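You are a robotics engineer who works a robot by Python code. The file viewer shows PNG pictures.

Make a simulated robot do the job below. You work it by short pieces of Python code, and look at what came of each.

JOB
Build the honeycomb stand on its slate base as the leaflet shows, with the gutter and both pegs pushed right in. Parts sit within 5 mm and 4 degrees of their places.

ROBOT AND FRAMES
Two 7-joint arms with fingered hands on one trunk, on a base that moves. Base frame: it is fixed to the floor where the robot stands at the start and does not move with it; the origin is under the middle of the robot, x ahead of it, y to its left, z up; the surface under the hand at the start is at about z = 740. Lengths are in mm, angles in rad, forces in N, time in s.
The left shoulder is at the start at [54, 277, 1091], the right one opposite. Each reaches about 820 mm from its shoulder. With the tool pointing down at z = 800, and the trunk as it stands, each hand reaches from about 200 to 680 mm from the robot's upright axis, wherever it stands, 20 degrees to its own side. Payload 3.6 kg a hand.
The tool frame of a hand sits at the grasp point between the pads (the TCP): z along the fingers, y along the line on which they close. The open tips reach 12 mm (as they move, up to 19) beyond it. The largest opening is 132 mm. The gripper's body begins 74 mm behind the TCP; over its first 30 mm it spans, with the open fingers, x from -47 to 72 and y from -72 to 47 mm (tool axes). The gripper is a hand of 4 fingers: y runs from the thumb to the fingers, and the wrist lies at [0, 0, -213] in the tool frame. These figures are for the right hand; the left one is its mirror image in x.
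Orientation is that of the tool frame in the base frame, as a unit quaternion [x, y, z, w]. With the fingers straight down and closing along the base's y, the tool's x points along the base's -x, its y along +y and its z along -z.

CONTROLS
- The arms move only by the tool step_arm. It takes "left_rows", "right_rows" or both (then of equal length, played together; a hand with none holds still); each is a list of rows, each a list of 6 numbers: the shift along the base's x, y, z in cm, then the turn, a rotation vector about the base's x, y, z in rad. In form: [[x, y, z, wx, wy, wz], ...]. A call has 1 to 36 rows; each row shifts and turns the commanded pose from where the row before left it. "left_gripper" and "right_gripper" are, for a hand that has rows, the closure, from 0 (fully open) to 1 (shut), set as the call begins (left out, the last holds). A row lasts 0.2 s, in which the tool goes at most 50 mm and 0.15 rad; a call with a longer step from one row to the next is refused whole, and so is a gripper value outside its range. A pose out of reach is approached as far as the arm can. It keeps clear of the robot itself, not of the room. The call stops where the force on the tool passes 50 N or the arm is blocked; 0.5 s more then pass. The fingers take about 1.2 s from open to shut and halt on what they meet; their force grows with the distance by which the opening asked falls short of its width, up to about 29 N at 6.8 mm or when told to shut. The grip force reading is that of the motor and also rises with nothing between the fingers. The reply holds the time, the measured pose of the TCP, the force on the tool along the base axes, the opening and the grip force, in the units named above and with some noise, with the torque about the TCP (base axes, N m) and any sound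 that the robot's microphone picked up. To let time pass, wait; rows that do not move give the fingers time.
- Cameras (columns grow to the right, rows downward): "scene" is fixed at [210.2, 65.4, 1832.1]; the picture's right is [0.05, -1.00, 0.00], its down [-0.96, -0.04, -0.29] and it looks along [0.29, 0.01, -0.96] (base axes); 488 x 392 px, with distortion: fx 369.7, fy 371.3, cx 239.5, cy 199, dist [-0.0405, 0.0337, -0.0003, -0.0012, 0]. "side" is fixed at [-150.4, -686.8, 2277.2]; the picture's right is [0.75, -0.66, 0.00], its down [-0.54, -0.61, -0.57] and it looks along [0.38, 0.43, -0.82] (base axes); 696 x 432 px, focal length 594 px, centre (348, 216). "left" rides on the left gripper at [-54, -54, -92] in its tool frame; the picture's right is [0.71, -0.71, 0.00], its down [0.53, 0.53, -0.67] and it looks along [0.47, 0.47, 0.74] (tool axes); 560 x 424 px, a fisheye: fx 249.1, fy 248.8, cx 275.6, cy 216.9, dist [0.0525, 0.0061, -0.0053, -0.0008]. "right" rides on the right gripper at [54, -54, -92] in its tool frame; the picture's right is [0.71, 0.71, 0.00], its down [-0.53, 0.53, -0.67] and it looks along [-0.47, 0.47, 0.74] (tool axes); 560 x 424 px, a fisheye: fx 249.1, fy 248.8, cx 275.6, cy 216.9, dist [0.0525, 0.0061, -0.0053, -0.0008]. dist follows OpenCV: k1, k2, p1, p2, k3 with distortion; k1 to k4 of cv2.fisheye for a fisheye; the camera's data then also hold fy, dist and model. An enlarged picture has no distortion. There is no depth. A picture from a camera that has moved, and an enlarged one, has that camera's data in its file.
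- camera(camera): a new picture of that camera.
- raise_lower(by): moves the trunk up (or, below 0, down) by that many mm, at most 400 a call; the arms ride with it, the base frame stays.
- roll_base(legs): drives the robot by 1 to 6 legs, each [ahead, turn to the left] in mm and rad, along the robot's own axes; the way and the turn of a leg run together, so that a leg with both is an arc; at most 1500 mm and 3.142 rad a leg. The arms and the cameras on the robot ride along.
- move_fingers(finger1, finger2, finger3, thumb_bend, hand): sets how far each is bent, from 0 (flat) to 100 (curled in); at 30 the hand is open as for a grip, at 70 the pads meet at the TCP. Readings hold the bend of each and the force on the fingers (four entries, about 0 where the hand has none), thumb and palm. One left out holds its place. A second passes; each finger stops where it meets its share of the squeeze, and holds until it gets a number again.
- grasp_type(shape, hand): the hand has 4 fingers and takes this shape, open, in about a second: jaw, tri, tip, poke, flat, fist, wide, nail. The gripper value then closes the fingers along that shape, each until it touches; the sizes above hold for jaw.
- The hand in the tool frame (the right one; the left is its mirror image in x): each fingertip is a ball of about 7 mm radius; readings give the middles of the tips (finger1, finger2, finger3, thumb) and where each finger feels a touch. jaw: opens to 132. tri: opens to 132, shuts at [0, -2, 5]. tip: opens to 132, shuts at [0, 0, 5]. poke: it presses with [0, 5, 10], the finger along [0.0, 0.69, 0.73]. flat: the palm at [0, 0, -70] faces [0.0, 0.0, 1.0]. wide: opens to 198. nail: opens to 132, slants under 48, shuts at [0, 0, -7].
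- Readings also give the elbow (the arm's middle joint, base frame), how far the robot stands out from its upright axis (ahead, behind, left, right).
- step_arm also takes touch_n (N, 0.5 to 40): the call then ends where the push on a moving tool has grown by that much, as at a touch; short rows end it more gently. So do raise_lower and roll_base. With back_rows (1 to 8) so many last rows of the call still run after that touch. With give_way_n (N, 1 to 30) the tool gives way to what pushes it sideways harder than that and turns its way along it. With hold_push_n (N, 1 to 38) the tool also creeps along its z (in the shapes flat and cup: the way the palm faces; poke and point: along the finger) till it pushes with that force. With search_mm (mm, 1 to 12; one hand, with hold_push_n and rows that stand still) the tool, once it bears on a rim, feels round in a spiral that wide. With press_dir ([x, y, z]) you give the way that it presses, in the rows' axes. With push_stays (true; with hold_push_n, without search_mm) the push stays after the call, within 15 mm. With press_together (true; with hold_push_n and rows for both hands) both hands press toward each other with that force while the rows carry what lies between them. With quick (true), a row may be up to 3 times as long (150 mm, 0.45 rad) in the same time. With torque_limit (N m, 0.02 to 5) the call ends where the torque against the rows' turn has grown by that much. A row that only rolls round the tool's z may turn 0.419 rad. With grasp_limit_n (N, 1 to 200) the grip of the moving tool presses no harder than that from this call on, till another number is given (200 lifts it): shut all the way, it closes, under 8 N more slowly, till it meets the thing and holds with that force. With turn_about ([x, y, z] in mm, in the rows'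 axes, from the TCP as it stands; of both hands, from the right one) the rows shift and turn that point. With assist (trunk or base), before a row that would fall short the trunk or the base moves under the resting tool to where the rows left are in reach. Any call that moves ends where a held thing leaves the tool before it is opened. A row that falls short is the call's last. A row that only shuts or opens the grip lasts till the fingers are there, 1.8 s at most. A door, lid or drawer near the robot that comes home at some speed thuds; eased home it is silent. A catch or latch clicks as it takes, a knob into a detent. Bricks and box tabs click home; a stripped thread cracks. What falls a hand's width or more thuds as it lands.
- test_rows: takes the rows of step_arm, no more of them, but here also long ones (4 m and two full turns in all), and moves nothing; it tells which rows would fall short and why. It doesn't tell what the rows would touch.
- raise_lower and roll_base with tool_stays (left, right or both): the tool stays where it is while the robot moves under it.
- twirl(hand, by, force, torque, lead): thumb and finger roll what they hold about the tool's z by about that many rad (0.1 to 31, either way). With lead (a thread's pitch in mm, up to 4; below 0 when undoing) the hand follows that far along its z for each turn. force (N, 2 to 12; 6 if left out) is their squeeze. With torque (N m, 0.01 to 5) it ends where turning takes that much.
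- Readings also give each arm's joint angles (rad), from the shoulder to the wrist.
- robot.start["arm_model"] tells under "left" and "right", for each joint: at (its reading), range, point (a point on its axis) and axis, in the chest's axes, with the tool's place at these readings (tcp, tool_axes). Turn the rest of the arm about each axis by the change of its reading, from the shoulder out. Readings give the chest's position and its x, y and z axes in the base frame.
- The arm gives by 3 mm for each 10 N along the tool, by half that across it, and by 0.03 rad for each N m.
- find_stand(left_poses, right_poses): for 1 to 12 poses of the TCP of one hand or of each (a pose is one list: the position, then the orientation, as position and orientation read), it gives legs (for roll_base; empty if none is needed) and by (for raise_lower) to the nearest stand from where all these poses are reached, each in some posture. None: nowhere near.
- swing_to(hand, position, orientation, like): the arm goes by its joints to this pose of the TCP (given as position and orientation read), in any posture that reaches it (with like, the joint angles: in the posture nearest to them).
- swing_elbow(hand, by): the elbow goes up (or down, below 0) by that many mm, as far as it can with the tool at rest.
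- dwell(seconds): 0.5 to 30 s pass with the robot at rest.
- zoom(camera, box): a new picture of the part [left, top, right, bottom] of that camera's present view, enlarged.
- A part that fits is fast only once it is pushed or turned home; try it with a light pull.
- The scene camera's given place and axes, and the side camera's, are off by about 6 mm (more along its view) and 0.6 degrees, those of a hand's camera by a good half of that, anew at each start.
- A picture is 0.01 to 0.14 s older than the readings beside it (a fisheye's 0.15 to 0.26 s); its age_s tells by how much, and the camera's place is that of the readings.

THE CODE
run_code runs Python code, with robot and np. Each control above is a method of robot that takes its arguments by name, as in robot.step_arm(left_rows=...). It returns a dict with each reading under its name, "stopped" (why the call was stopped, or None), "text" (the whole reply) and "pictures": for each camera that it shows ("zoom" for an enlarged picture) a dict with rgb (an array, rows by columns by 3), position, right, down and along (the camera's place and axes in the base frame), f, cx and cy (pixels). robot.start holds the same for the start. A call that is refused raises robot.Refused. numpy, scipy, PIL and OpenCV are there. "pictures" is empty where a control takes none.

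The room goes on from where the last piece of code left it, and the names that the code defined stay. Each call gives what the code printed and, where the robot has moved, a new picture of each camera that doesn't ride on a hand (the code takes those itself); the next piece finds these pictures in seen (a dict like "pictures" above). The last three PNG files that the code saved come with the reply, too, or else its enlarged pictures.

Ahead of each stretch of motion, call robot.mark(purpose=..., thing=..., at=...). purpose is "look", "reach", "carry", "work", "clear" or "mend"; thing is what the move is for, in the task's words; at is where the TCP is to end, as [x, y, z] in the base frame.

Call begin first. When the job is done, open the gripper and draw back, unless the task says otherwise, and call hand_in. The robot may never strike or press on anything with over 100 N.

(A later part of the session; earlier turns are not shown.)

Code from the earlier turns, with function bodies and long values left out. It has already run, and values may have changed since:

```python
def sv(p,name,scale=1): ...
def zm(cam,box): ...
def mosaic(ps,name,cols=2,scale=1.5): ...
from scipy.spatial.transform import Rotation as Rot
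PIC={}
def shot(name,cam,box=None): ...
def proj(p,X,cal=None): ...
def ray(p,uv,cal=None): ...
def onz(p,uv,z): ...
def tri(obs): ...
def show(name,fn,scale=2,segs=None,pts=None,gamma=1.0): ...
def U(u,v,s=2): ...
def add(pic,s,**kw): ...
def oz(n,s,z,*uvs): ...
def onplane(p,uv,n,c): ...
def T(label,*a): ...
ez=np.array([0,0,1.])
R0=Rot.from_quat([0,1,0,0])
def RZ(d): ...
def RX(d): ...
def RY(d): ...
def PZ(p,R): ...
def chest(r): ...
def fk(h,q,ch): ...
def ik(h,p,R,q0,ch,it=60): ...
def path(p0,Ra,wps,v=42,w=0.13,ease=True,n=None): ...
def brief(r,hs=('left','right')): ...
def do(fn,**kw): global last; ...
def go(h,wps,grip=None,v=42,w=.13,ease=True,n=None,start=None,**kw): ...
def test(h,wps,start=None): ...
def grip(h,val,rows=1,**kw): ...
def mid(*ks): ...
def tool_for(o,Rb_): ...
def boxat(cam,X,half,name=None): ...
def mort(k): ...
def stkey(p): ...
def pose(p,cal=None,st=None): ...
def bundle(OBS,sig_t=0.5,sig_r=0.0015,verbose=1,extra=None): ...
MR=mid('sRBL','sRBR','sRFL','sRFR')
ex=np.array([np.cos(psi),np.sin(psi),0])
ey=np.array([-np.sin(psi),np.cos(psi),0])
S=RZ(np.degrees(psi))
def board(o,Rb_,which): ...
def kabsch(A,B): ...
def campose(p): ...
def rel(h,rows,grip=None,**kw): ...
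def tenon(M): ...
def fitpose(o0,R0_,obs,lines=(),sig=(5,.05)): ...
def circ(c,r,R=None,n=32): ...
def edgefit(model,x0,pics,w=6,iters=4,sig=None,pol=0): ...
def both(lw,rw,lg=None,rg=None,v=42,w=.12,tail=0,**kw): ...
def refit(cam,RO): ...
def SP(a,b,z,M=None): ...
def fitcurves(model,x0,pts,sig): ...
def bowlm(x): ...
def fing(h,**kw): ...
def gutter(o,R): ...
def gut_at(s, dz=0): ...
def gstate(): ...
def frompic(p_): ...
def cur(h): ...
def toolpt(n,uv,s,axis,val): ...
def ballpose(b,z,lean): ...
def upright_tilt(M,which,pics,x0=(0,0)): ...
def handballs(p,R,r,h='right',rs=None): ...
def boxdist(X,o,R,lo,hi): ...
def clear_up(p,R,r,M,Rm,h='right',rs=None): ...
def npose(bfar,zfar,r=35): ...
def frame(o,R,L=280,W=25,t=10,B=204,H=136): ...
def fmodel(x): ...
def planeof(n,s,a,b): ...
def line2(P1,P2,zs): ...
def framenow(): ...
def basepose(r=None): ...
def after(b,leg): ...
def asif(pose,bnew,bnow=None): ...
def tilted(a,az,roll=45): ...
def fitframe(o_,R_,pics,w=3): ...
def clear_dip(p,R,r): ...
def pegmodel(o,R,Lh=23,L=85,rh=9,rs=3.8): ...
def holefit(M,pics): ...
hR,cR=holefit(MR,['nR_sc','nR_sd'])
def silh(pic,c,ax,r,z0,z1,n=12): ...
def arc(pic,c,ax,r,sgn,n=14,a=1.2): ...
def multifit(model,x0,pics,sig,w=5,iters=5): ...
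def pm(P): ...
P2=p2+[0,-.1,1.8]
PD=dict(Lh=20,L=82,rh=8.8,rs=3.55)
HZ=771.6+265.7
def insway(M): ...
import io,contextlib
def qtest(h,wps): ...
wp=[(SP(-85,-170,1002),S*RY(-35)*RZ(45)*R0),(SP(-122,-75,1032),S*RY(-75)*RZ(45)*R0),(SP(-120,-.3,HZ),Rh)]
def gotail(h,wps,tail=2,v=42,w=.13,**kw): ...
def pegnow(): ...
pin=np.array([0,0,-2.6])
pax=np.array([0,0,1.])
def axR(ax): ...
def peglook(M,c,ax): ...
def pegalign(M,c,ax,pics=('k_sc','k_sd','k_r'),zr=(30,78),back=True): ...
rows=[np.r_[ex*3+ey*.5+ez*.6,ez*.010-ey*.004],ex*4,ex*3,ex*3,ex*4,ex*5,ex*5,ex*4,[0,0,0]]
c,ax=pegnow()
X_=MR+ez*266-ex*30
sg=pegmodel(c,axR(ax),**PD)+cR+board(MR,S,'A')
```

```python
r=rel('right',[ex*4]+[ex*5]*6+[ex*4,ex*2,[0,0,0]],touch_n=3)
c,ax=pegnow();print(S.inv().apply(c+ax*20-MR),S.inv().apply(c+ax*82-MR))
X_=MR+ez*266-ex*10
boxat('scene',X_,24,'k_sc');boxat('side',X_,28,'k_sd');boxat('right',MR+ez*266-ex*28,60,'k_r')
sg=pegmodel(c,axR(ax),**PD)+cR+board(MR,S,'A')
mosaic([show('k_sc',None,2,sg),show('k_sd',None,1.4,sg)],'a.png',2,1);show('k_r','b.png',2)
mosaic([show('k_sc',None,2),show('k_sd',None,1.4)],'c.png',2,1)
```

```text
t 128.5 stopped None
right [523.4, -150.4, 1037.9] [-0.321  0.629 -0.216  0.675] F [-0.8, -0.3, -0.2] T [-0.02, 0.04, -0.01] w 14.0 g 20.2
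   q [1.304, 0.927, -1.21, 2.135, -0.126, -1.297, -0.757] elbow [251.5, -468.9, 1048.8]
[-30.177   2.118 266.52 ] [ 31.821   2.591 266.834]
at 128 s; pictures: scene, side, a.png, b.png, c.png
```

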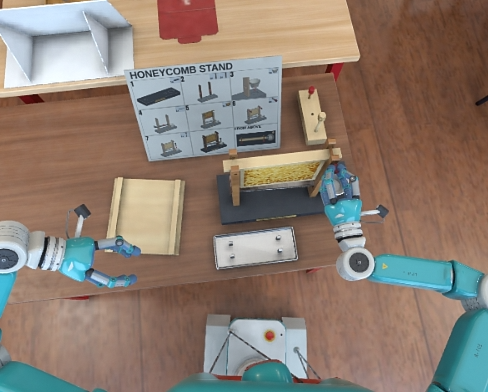

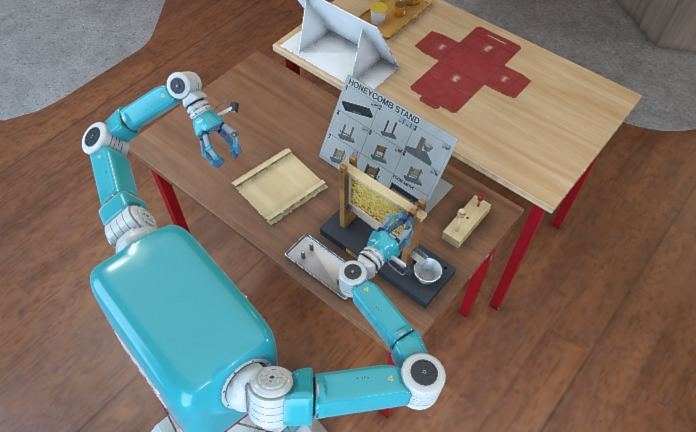

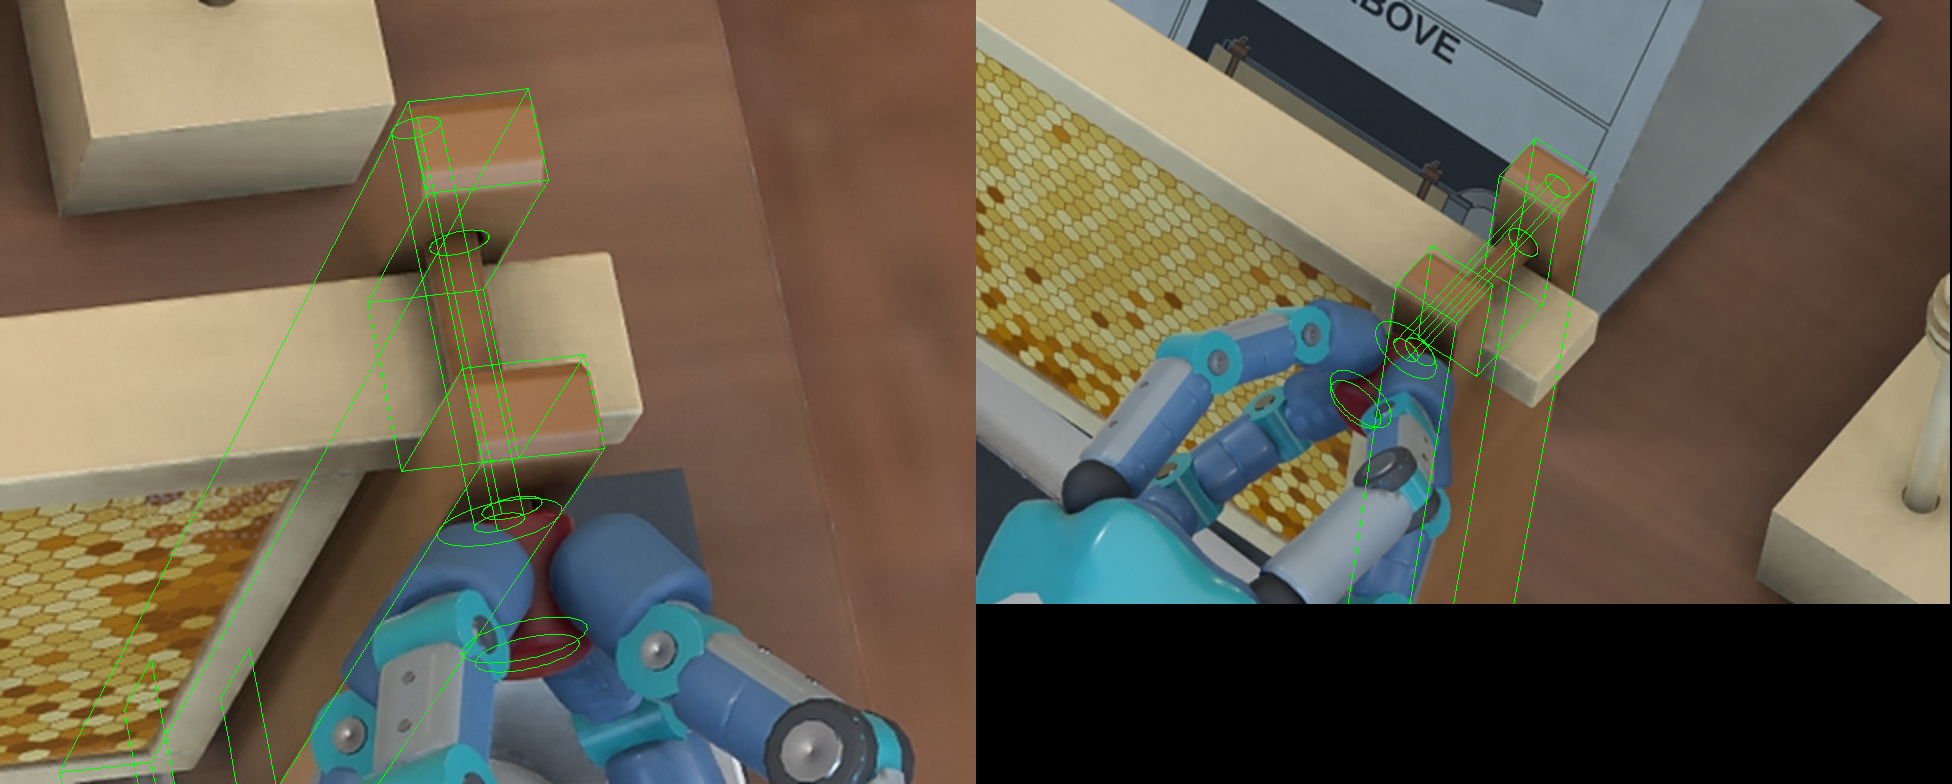

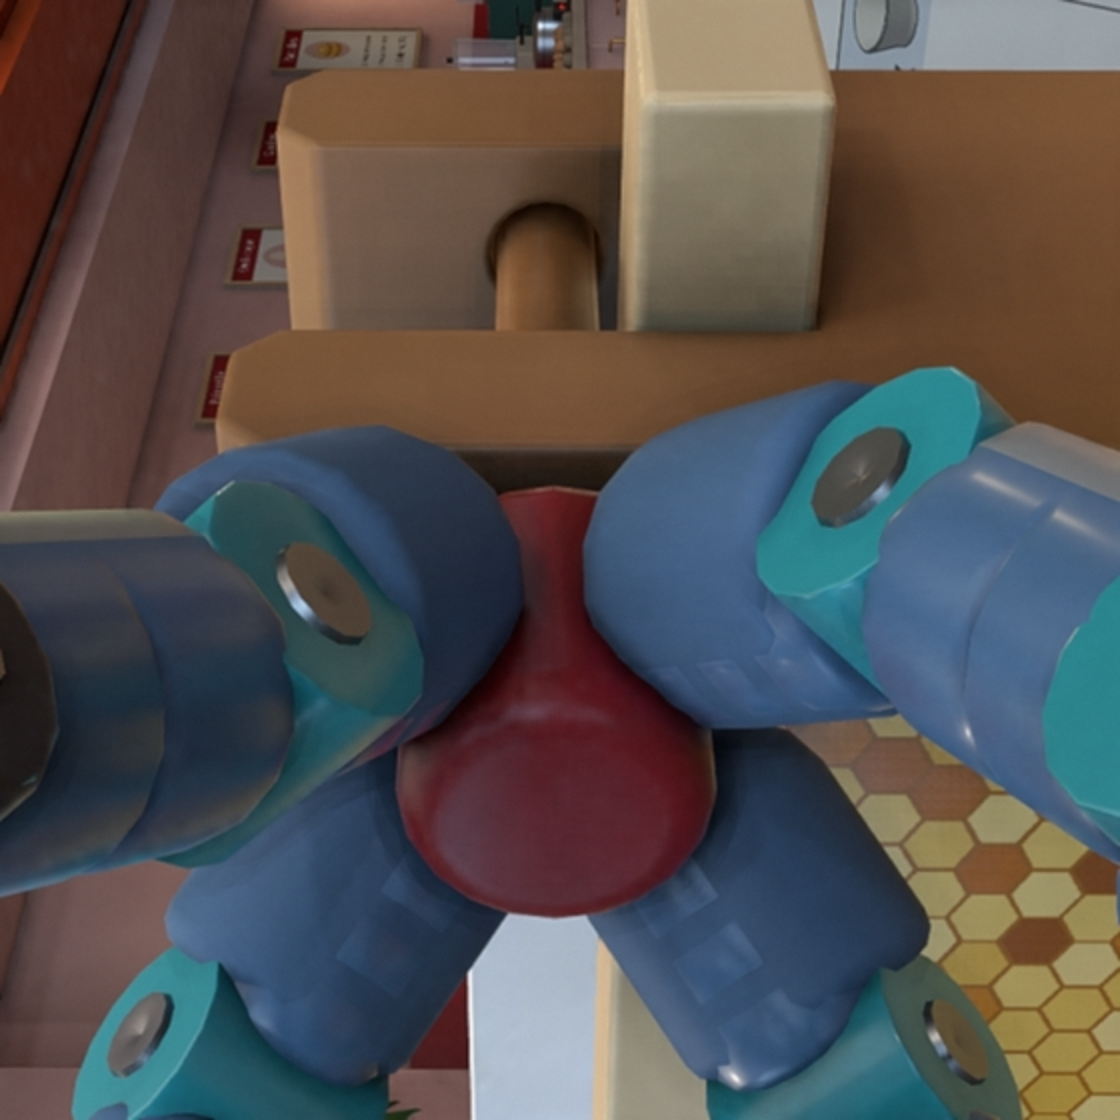

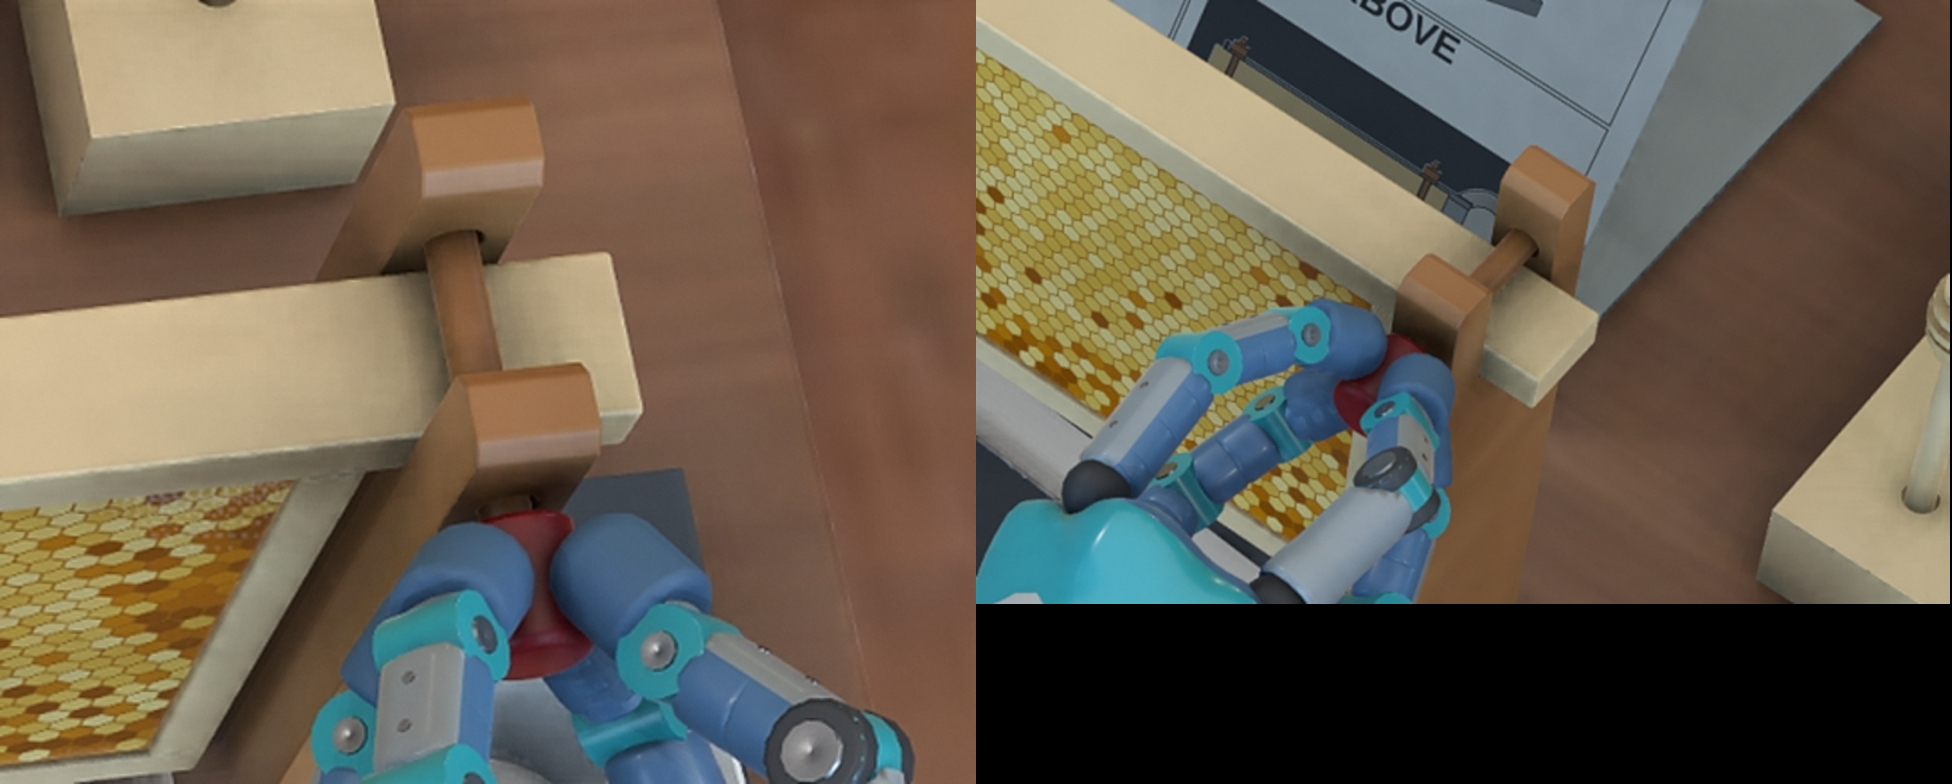

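```python
r=rel('right',[ex*2-ey*.4,ex*1.5,ex*1,ex*.7,[0,0,0]],touch_n=2.5)
c,ax=pegnow();print(S.inv().apply(c+ax*20-MR),S.inv().apply(c+ax*82-MR))
boxat('scene',X_,24,'k_sc');boxat('side',X_,28,'k_sd');boxat('right',MR+ez*266-ex*28,60,'k_r')
PD['rs']=3.75
home=lambda M:pegmodel(M+ez*265.7-ex*47.8,axR(ex),**PD)
sg=home(MR)+board(MR,S,'A')
mosaic([show('k_sc',None,2,sg),show('k_sd',None,1.4,sg)],'a.png',2,1);show('k_r','b.png',2)
mosaic([show('k_sc',None,2),show('k_sd',None,1.4)],'c.png',2,1)
```

```text
t 130.0 stopped None
right [529.1, -150.6, 1036.9] [-0.321  0.627 -0.216  0.676] F [-1.4, -0.2, 2.2] T [0.02, 0.0, 0.0] w 14.0 g 19.5
   q [1.304, 0.923, -1.21, 2.115, -0.129, -1.281, -0.756] elbow [255.7, -462.9, 1049.1]
[-25.838  -1.063 267.156] [ 36.159  -0.575 267.598]
at 130 s; pictures: scene, side, a.png, b.png, c.png
```

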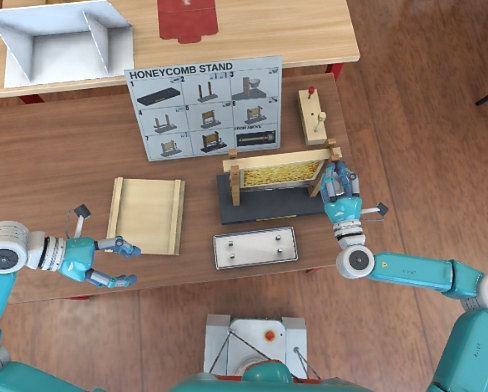

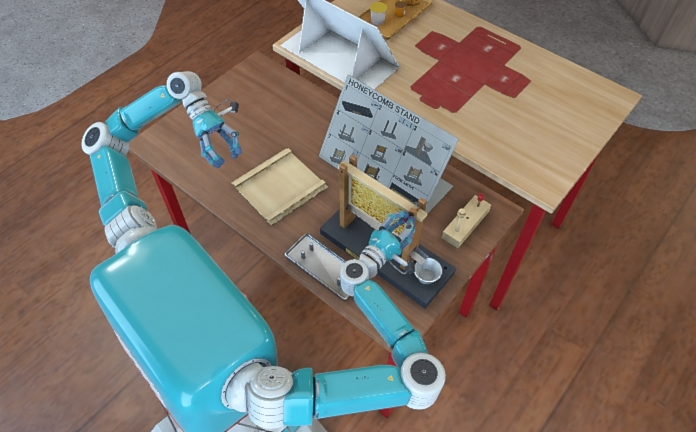

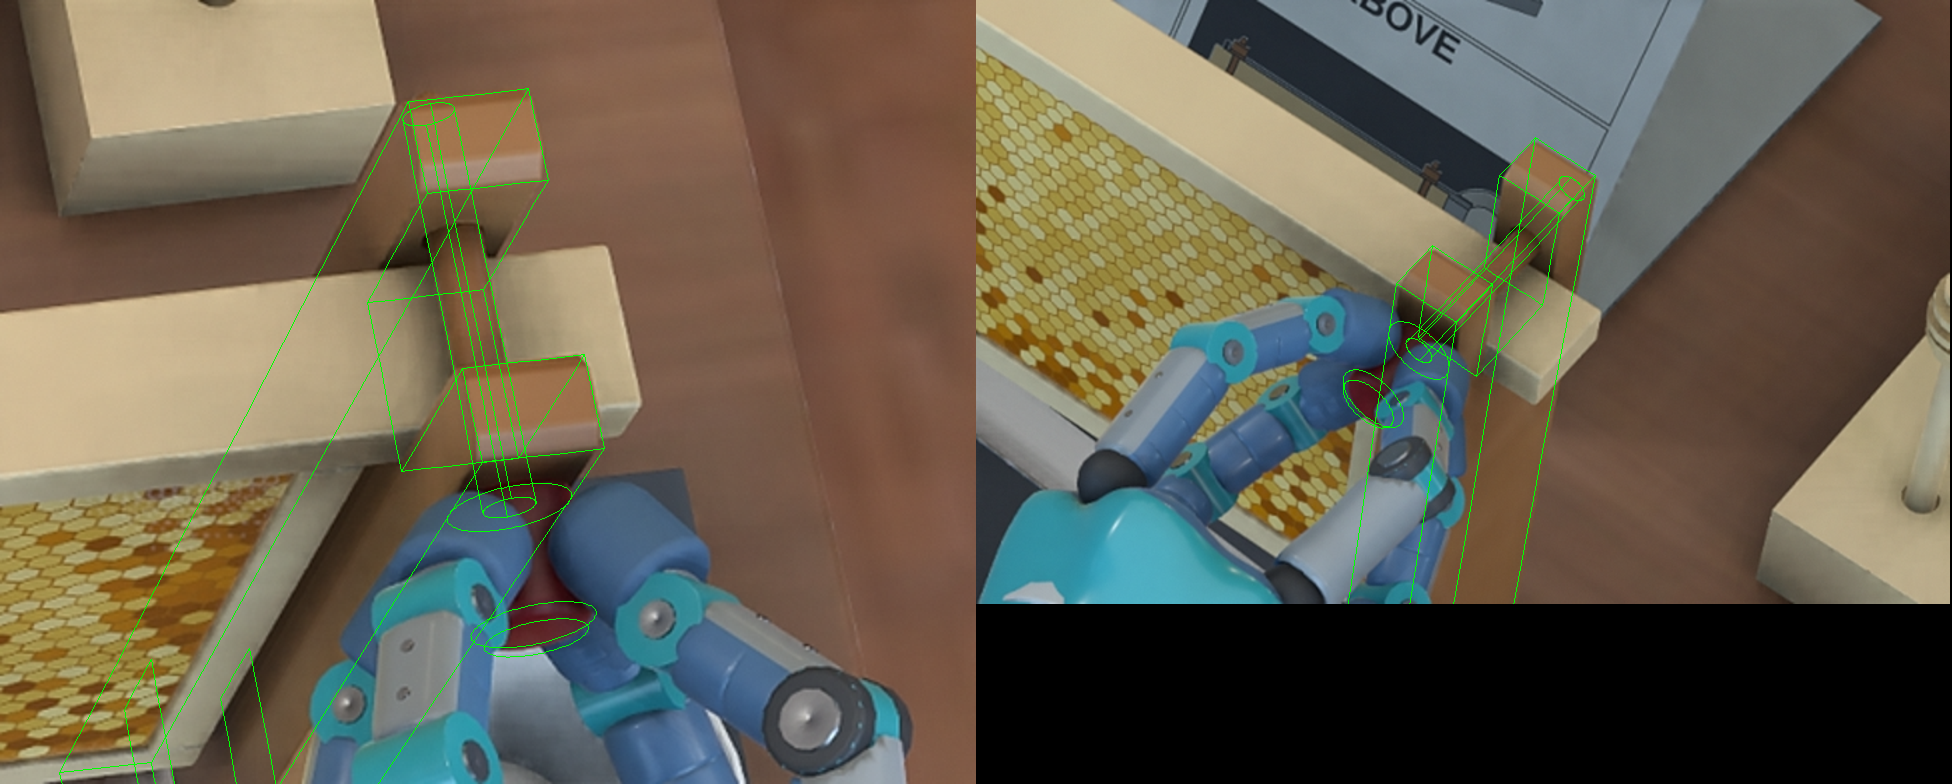

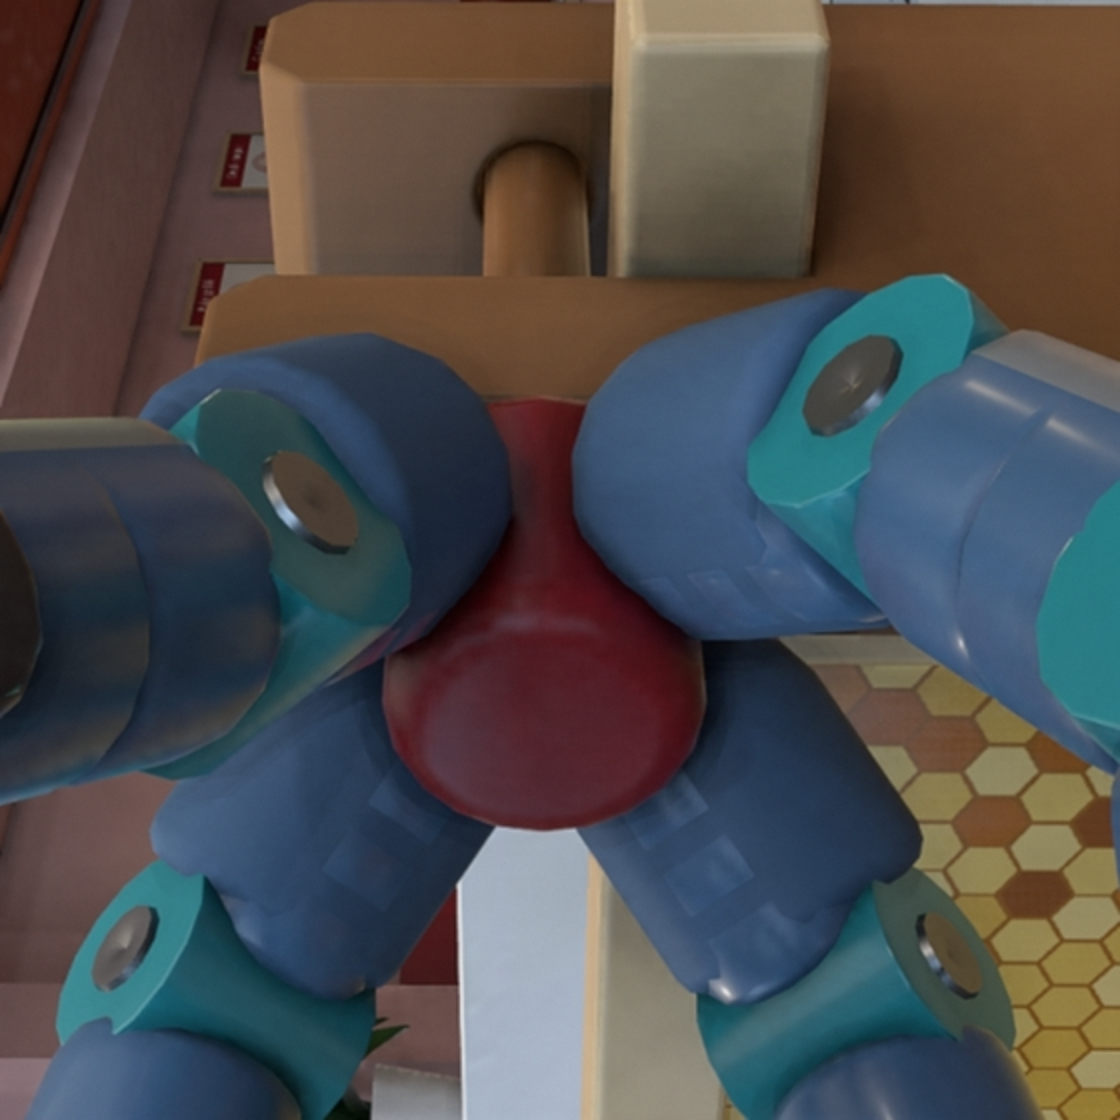

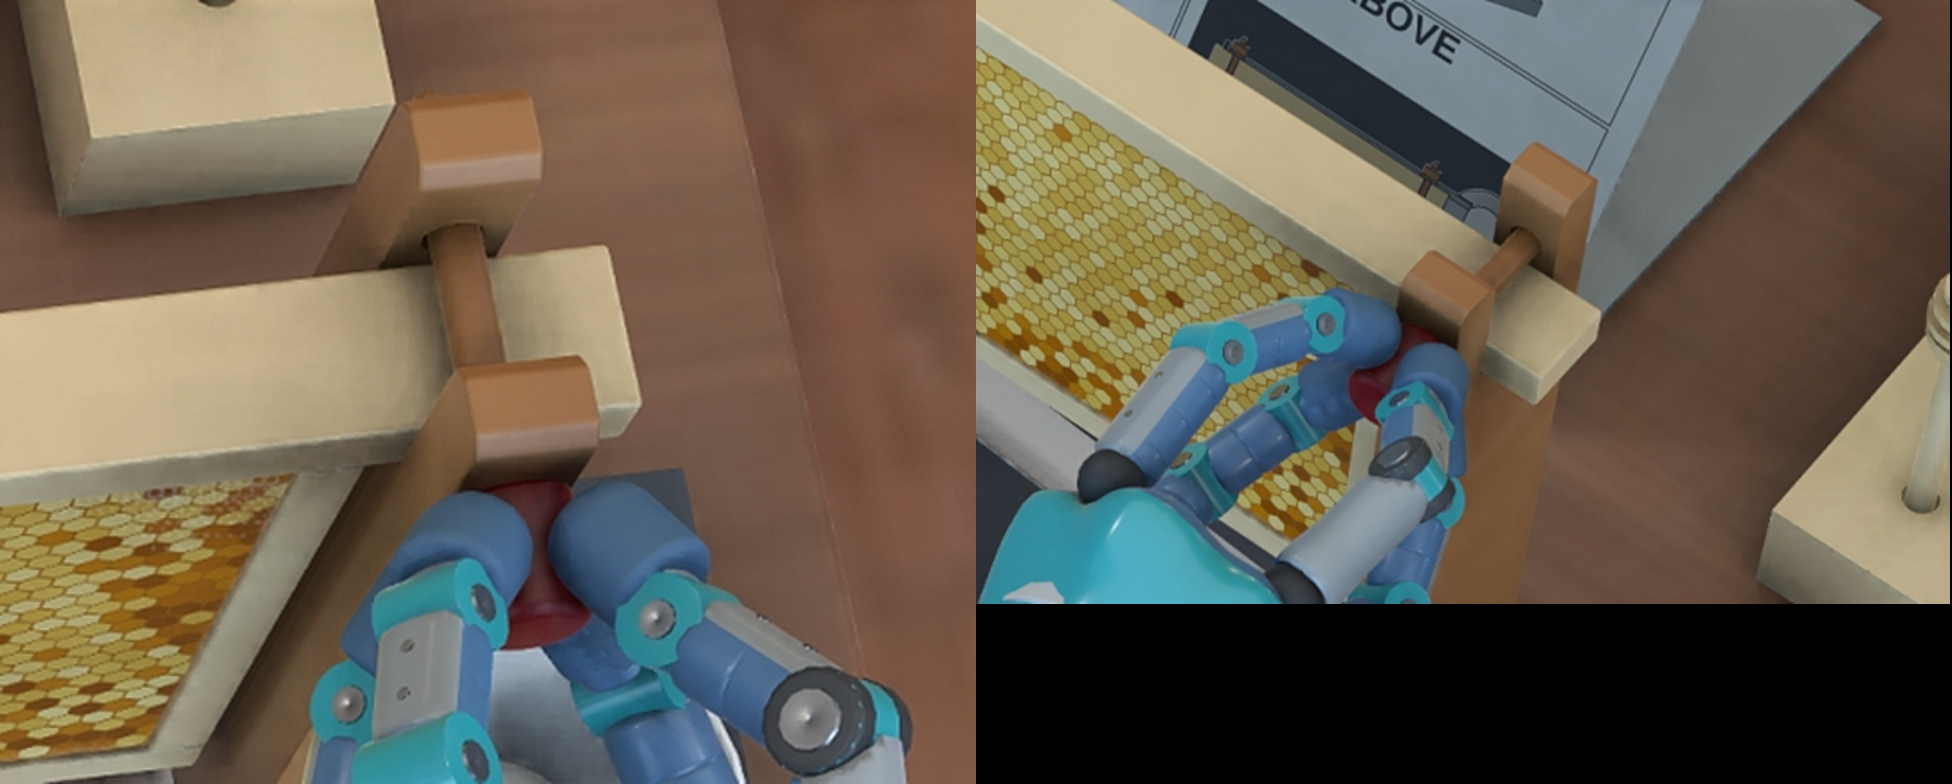

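```python
robot.mark(purpose='clear',thing='red peg',at=[float(v) for v in SP(-85,0,HZ)])
r=rel('right',[[0,0,0]]*3,grip=.69);print(r['right_finger forces'])
bB=basepose();leg2=[205,.36];bF2=after(bB,leg2);Rp2=tilted(10,30)
p,R=cur('right')
ridep=asif((P2+ez*100,Rp2),bF2,bB)
wp=[(p-ex*22,R),(p-ex*48-ey*22,R),(SP(-95,-130,1005),RZ(-8)*S*RY(-58)*RZ(45)*R0),ridep]
rows,X,Q=path(p,R,wp);print([round(float(clear_up(X[i],Q[i],27,MR,S))) for i in range(len(X))],ridep[0])
print(qtest('right',wp+[asif((P2+ez*30,Rp2),bF2,bB),asif((P2-ez*3,Rp2),bF2,bB)]))
boxat('scene',X_,24,'k_sc');boxat('side',X_,28,'k_sd');boxat('right',MR+ez*266-ex*28,60,'k_r')
mosaic([show('k_sc',None,2,sg),show('k_sd',None,1.4,sg)],'a.png',2,1);show('k_r','b.png',2)
```

```text
t 131.5 stopped None
right [529.2, -150.3, 1036.8] [-0.321  0.628 -0.217  0.675] F [-0.6, -0.2, 0.3] T [-0.01, -0.04, 0.0] w 41.4 g 0.1
   q [1.304, 0.923, -1.21, 2.115, -0.127, -1.281, -0.756] elbow [253.5, -464.8, 1046.5]
[0.0, 0.0, 0.1, 0.0, 0.1, 0.1]
[6, 17, 46, 53, 62, 75, 90, 102, 116, 133, 151, 172, 188, 203, 218, 223] [ 574.186 -429.402  929.668]
every row is in reach
at 132 s; pictures: scene, side, a.png, b.png
```

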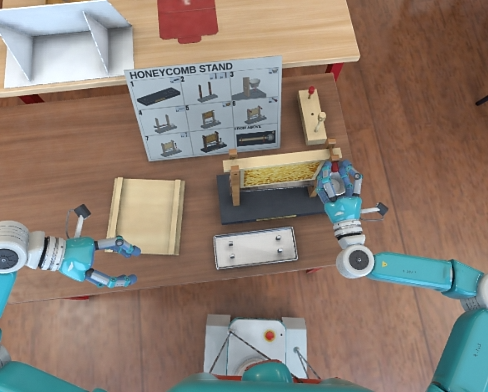

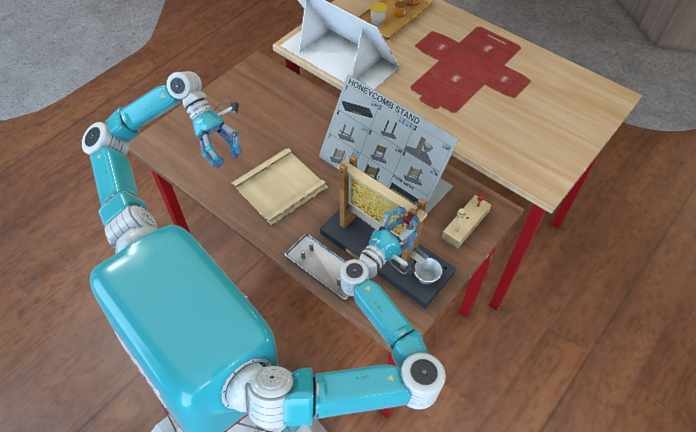

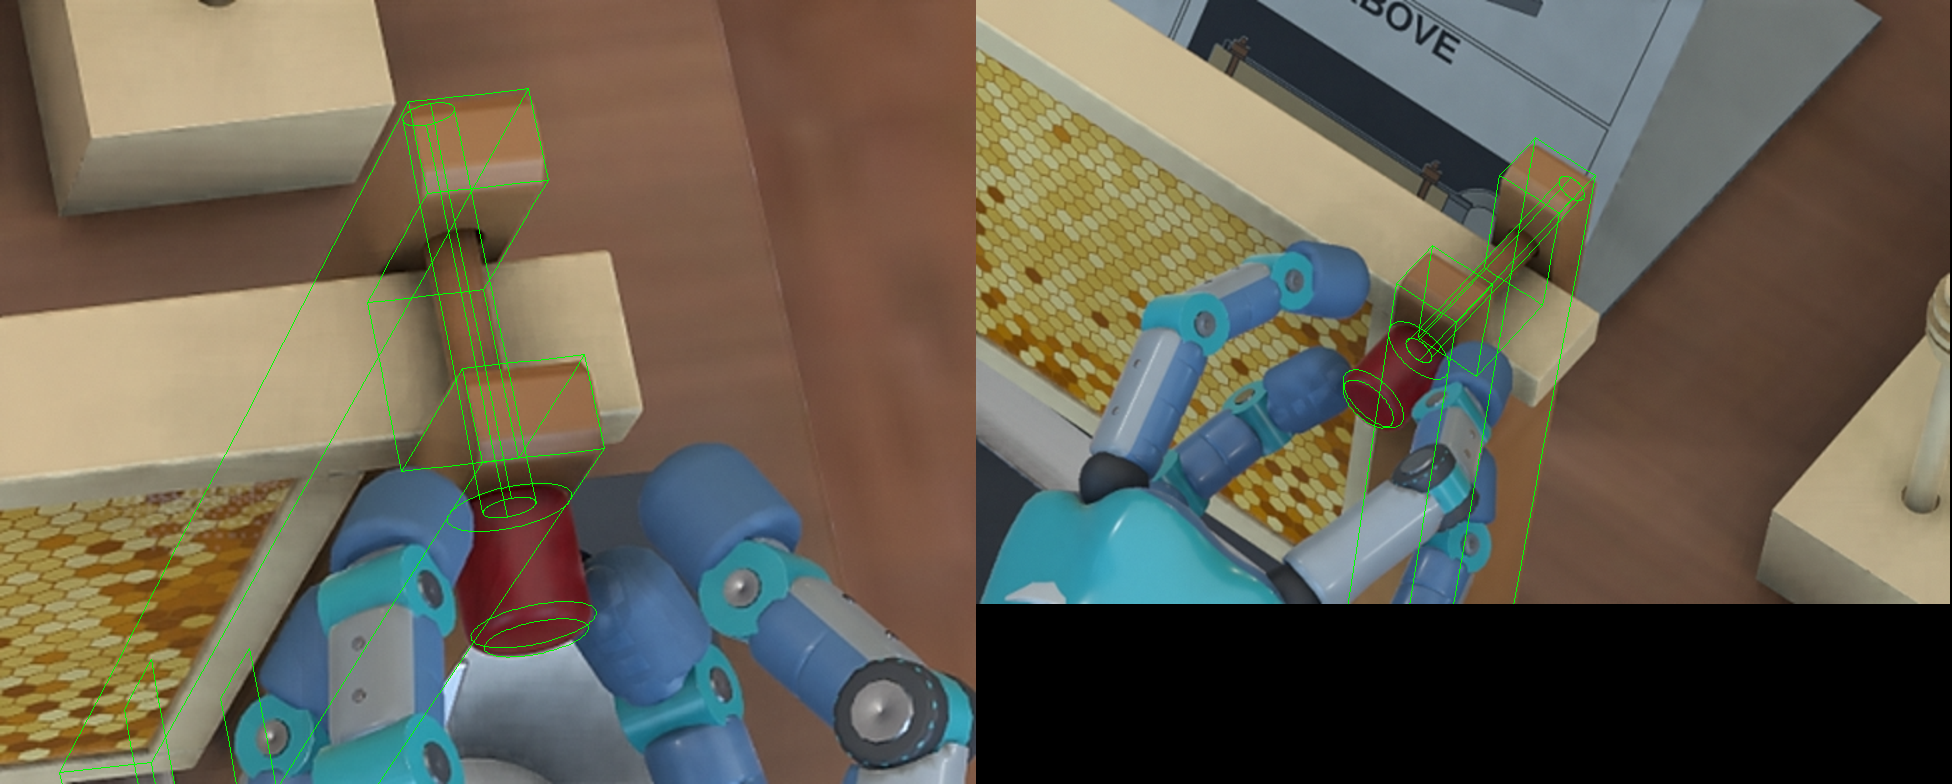

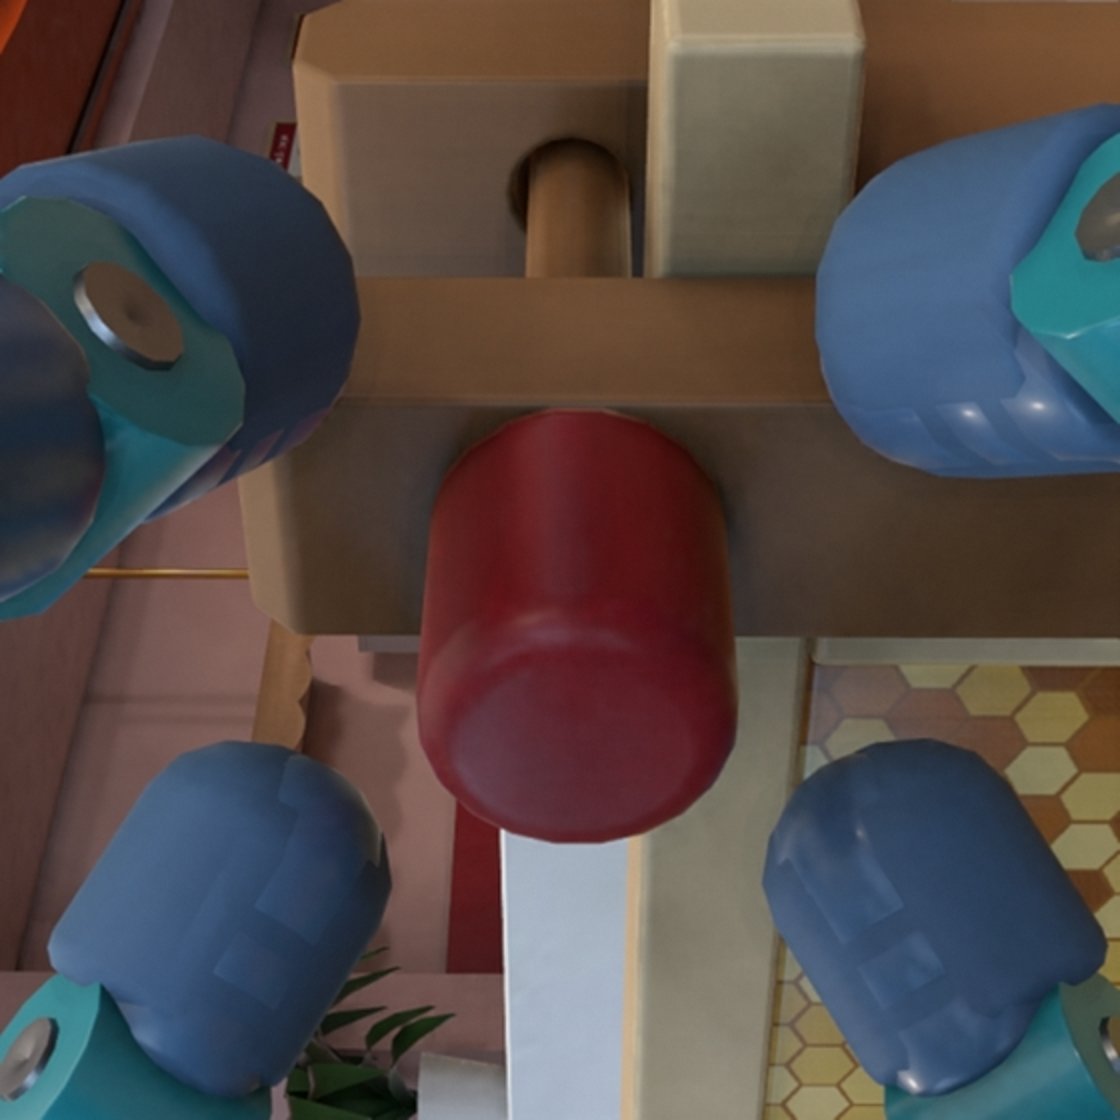

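```python
wp[0]=(p-ex*28,R);wp[1]=(p-ex*52-ey*22,R)
r=go('right',wp)
robot.mark(purpose='reach',thing='second red peg',at=[float(v) for v in P2-ez*3])
r=do('roll_base',legs=[leg2]);brief(r);print(r['robot x, y, heading'],r['chest position'])
boxat('scene',P2+ez*30,40,'k_sc');show('k_sc','a.png',2,pegmodel(P2,R0,**PD))
shot('r1','right');show('r1','b.png',2,pegmodel(P2,R0,**PD))
print(qtest('right',[(P2+ez*30,Rp2),(P2-ez*3,Rp2)]));print(qtest('right',[(P2+ez*30,tilted(6,30)),(P2-ez*3,tilted(6,30))]))
```

```text
t 135.0 stopped None
right [571.0, -427.3, 931.4] [-0.29   0.953  0.005  0.088] F [0.3, 0.9, 0.2] T [0.0, 0.0, 0.02] w 41.9 g 0.0
   q [1.473, 1.0, -1.175, 0.902, 1.609, -1.491, -1.951] elbow [250.2, -467.6, 1112.0]
t 136.8 stopped None
left [366.8, 416.2, 1087.2] [-0.458  0.762 -0.444 -0.111] F [0.5, 0.0, -0.9] T [-0.01, -0.02, 0.05] w 55.9 g 0.1
   q [0.536, 1.45, 0.082, 1.909, -0.663, 1.531, -0.079] elbow [64.8, 603.5, 1065.2]
right [881.3, -154.5, 932.1] [-0.454  0.886  0.018  0.086] F [-0.4, 0.7, -0.1] T [-0.06, -0.03, 0.01] w 41.9 g 0.1
   q [1.473, 1.004, -1.171, 0.909, 1.607, -1.491, -1.946] elbow [593.4, -307.9, 1113.0]
[144.5, 7.3, 0.357] [159.1, 13.6, 1073.7]
every row is in reach
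every row is in reach
at 137 s; pictures: scene, side, a.png, b.png
```

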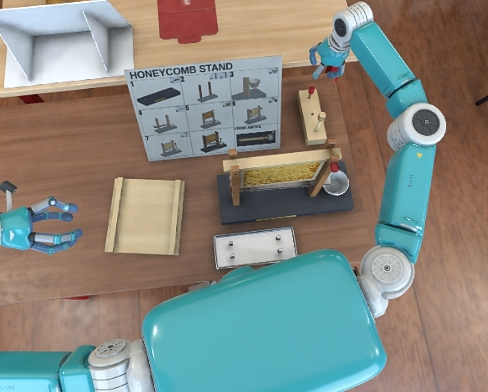

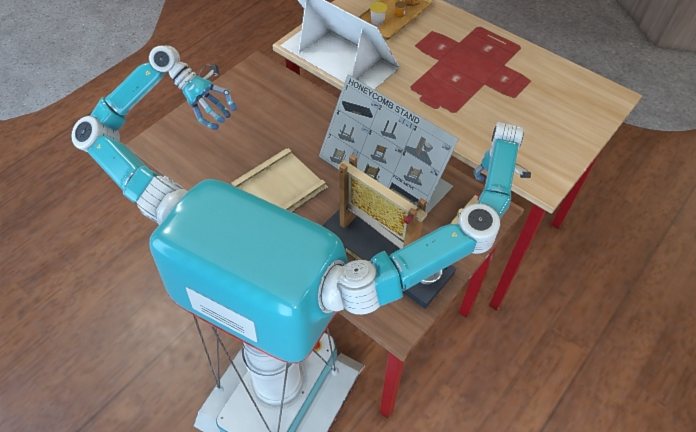

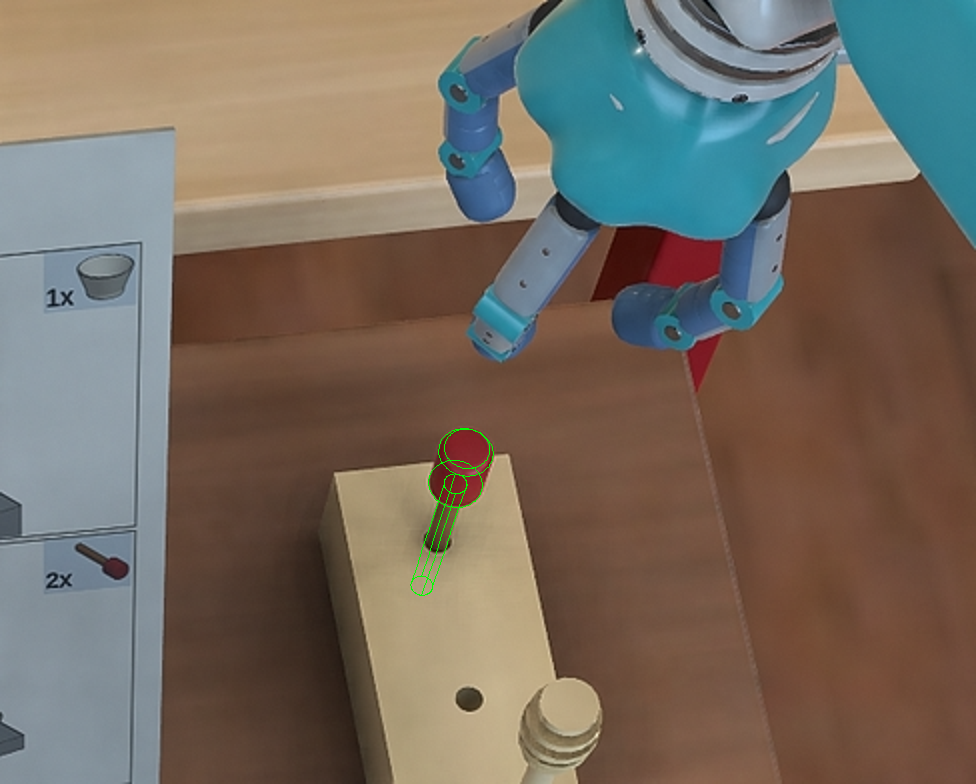

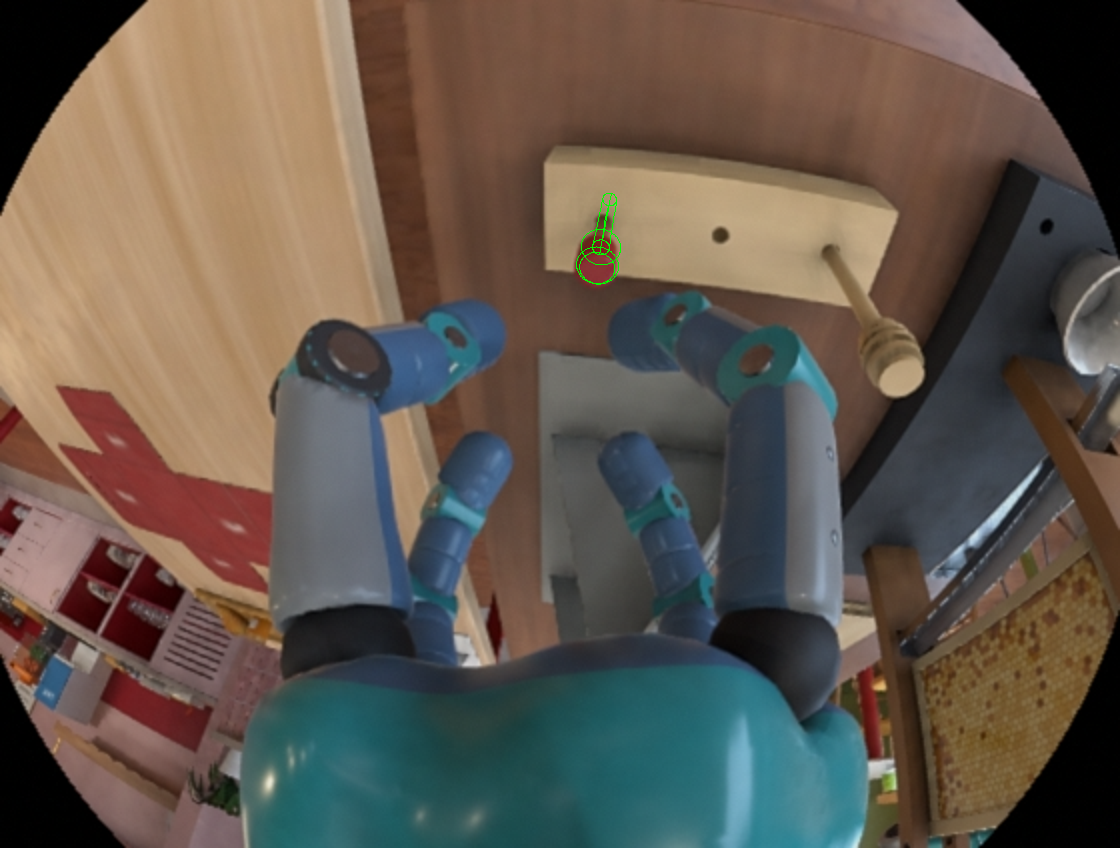

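```python
Rp2=tilted(7,30);g2=P2-ez*7.3-Rp2.apply([0,0,5])
r=gotail('right',[(g2+ez*30,Rp2),(g2,Rp2)],1,v=26)
p,R=cur('right');tp=p+R.apply(r['right_fingertips']);print(S.inv().apply(tp-P2).round(1),S.inv().apply(tp.mean(0)-P2))
boxat('scene',P2,18,'p_sc1');show('p_sc1','b.png',2,pegmodel(P2,R0,**PD),tp)
boxat('right',P2-ez*20,55,'r1');show('r1','c.png',2,pegmodel(P2,R0,**PD),tp)
```

```text
t 138.5 stopped None
right [878.4, -145.3, 827.3] [-0.451  0.89   0.011  0.06 ] F [0.2, -0.1, 1.2] T [-0.02, 0.02, -0.02] w 41.9 g 0.0
   q [1.332, 0.887, -1.183, 0.84, 1.546, -1.377, -1.944] elbow [602.0, -290.6, 1062.5]
[[-20.2 -19.1  -9.9]
 [-21.1  19.4  -8. ]
 [ 17.5  19.   -4.7]
 [ 16.1 -19.7  -5.9]] [-1.939 -0.098 -7.141]
at 138 s; pictures: scene, side, b.png, c.png
```

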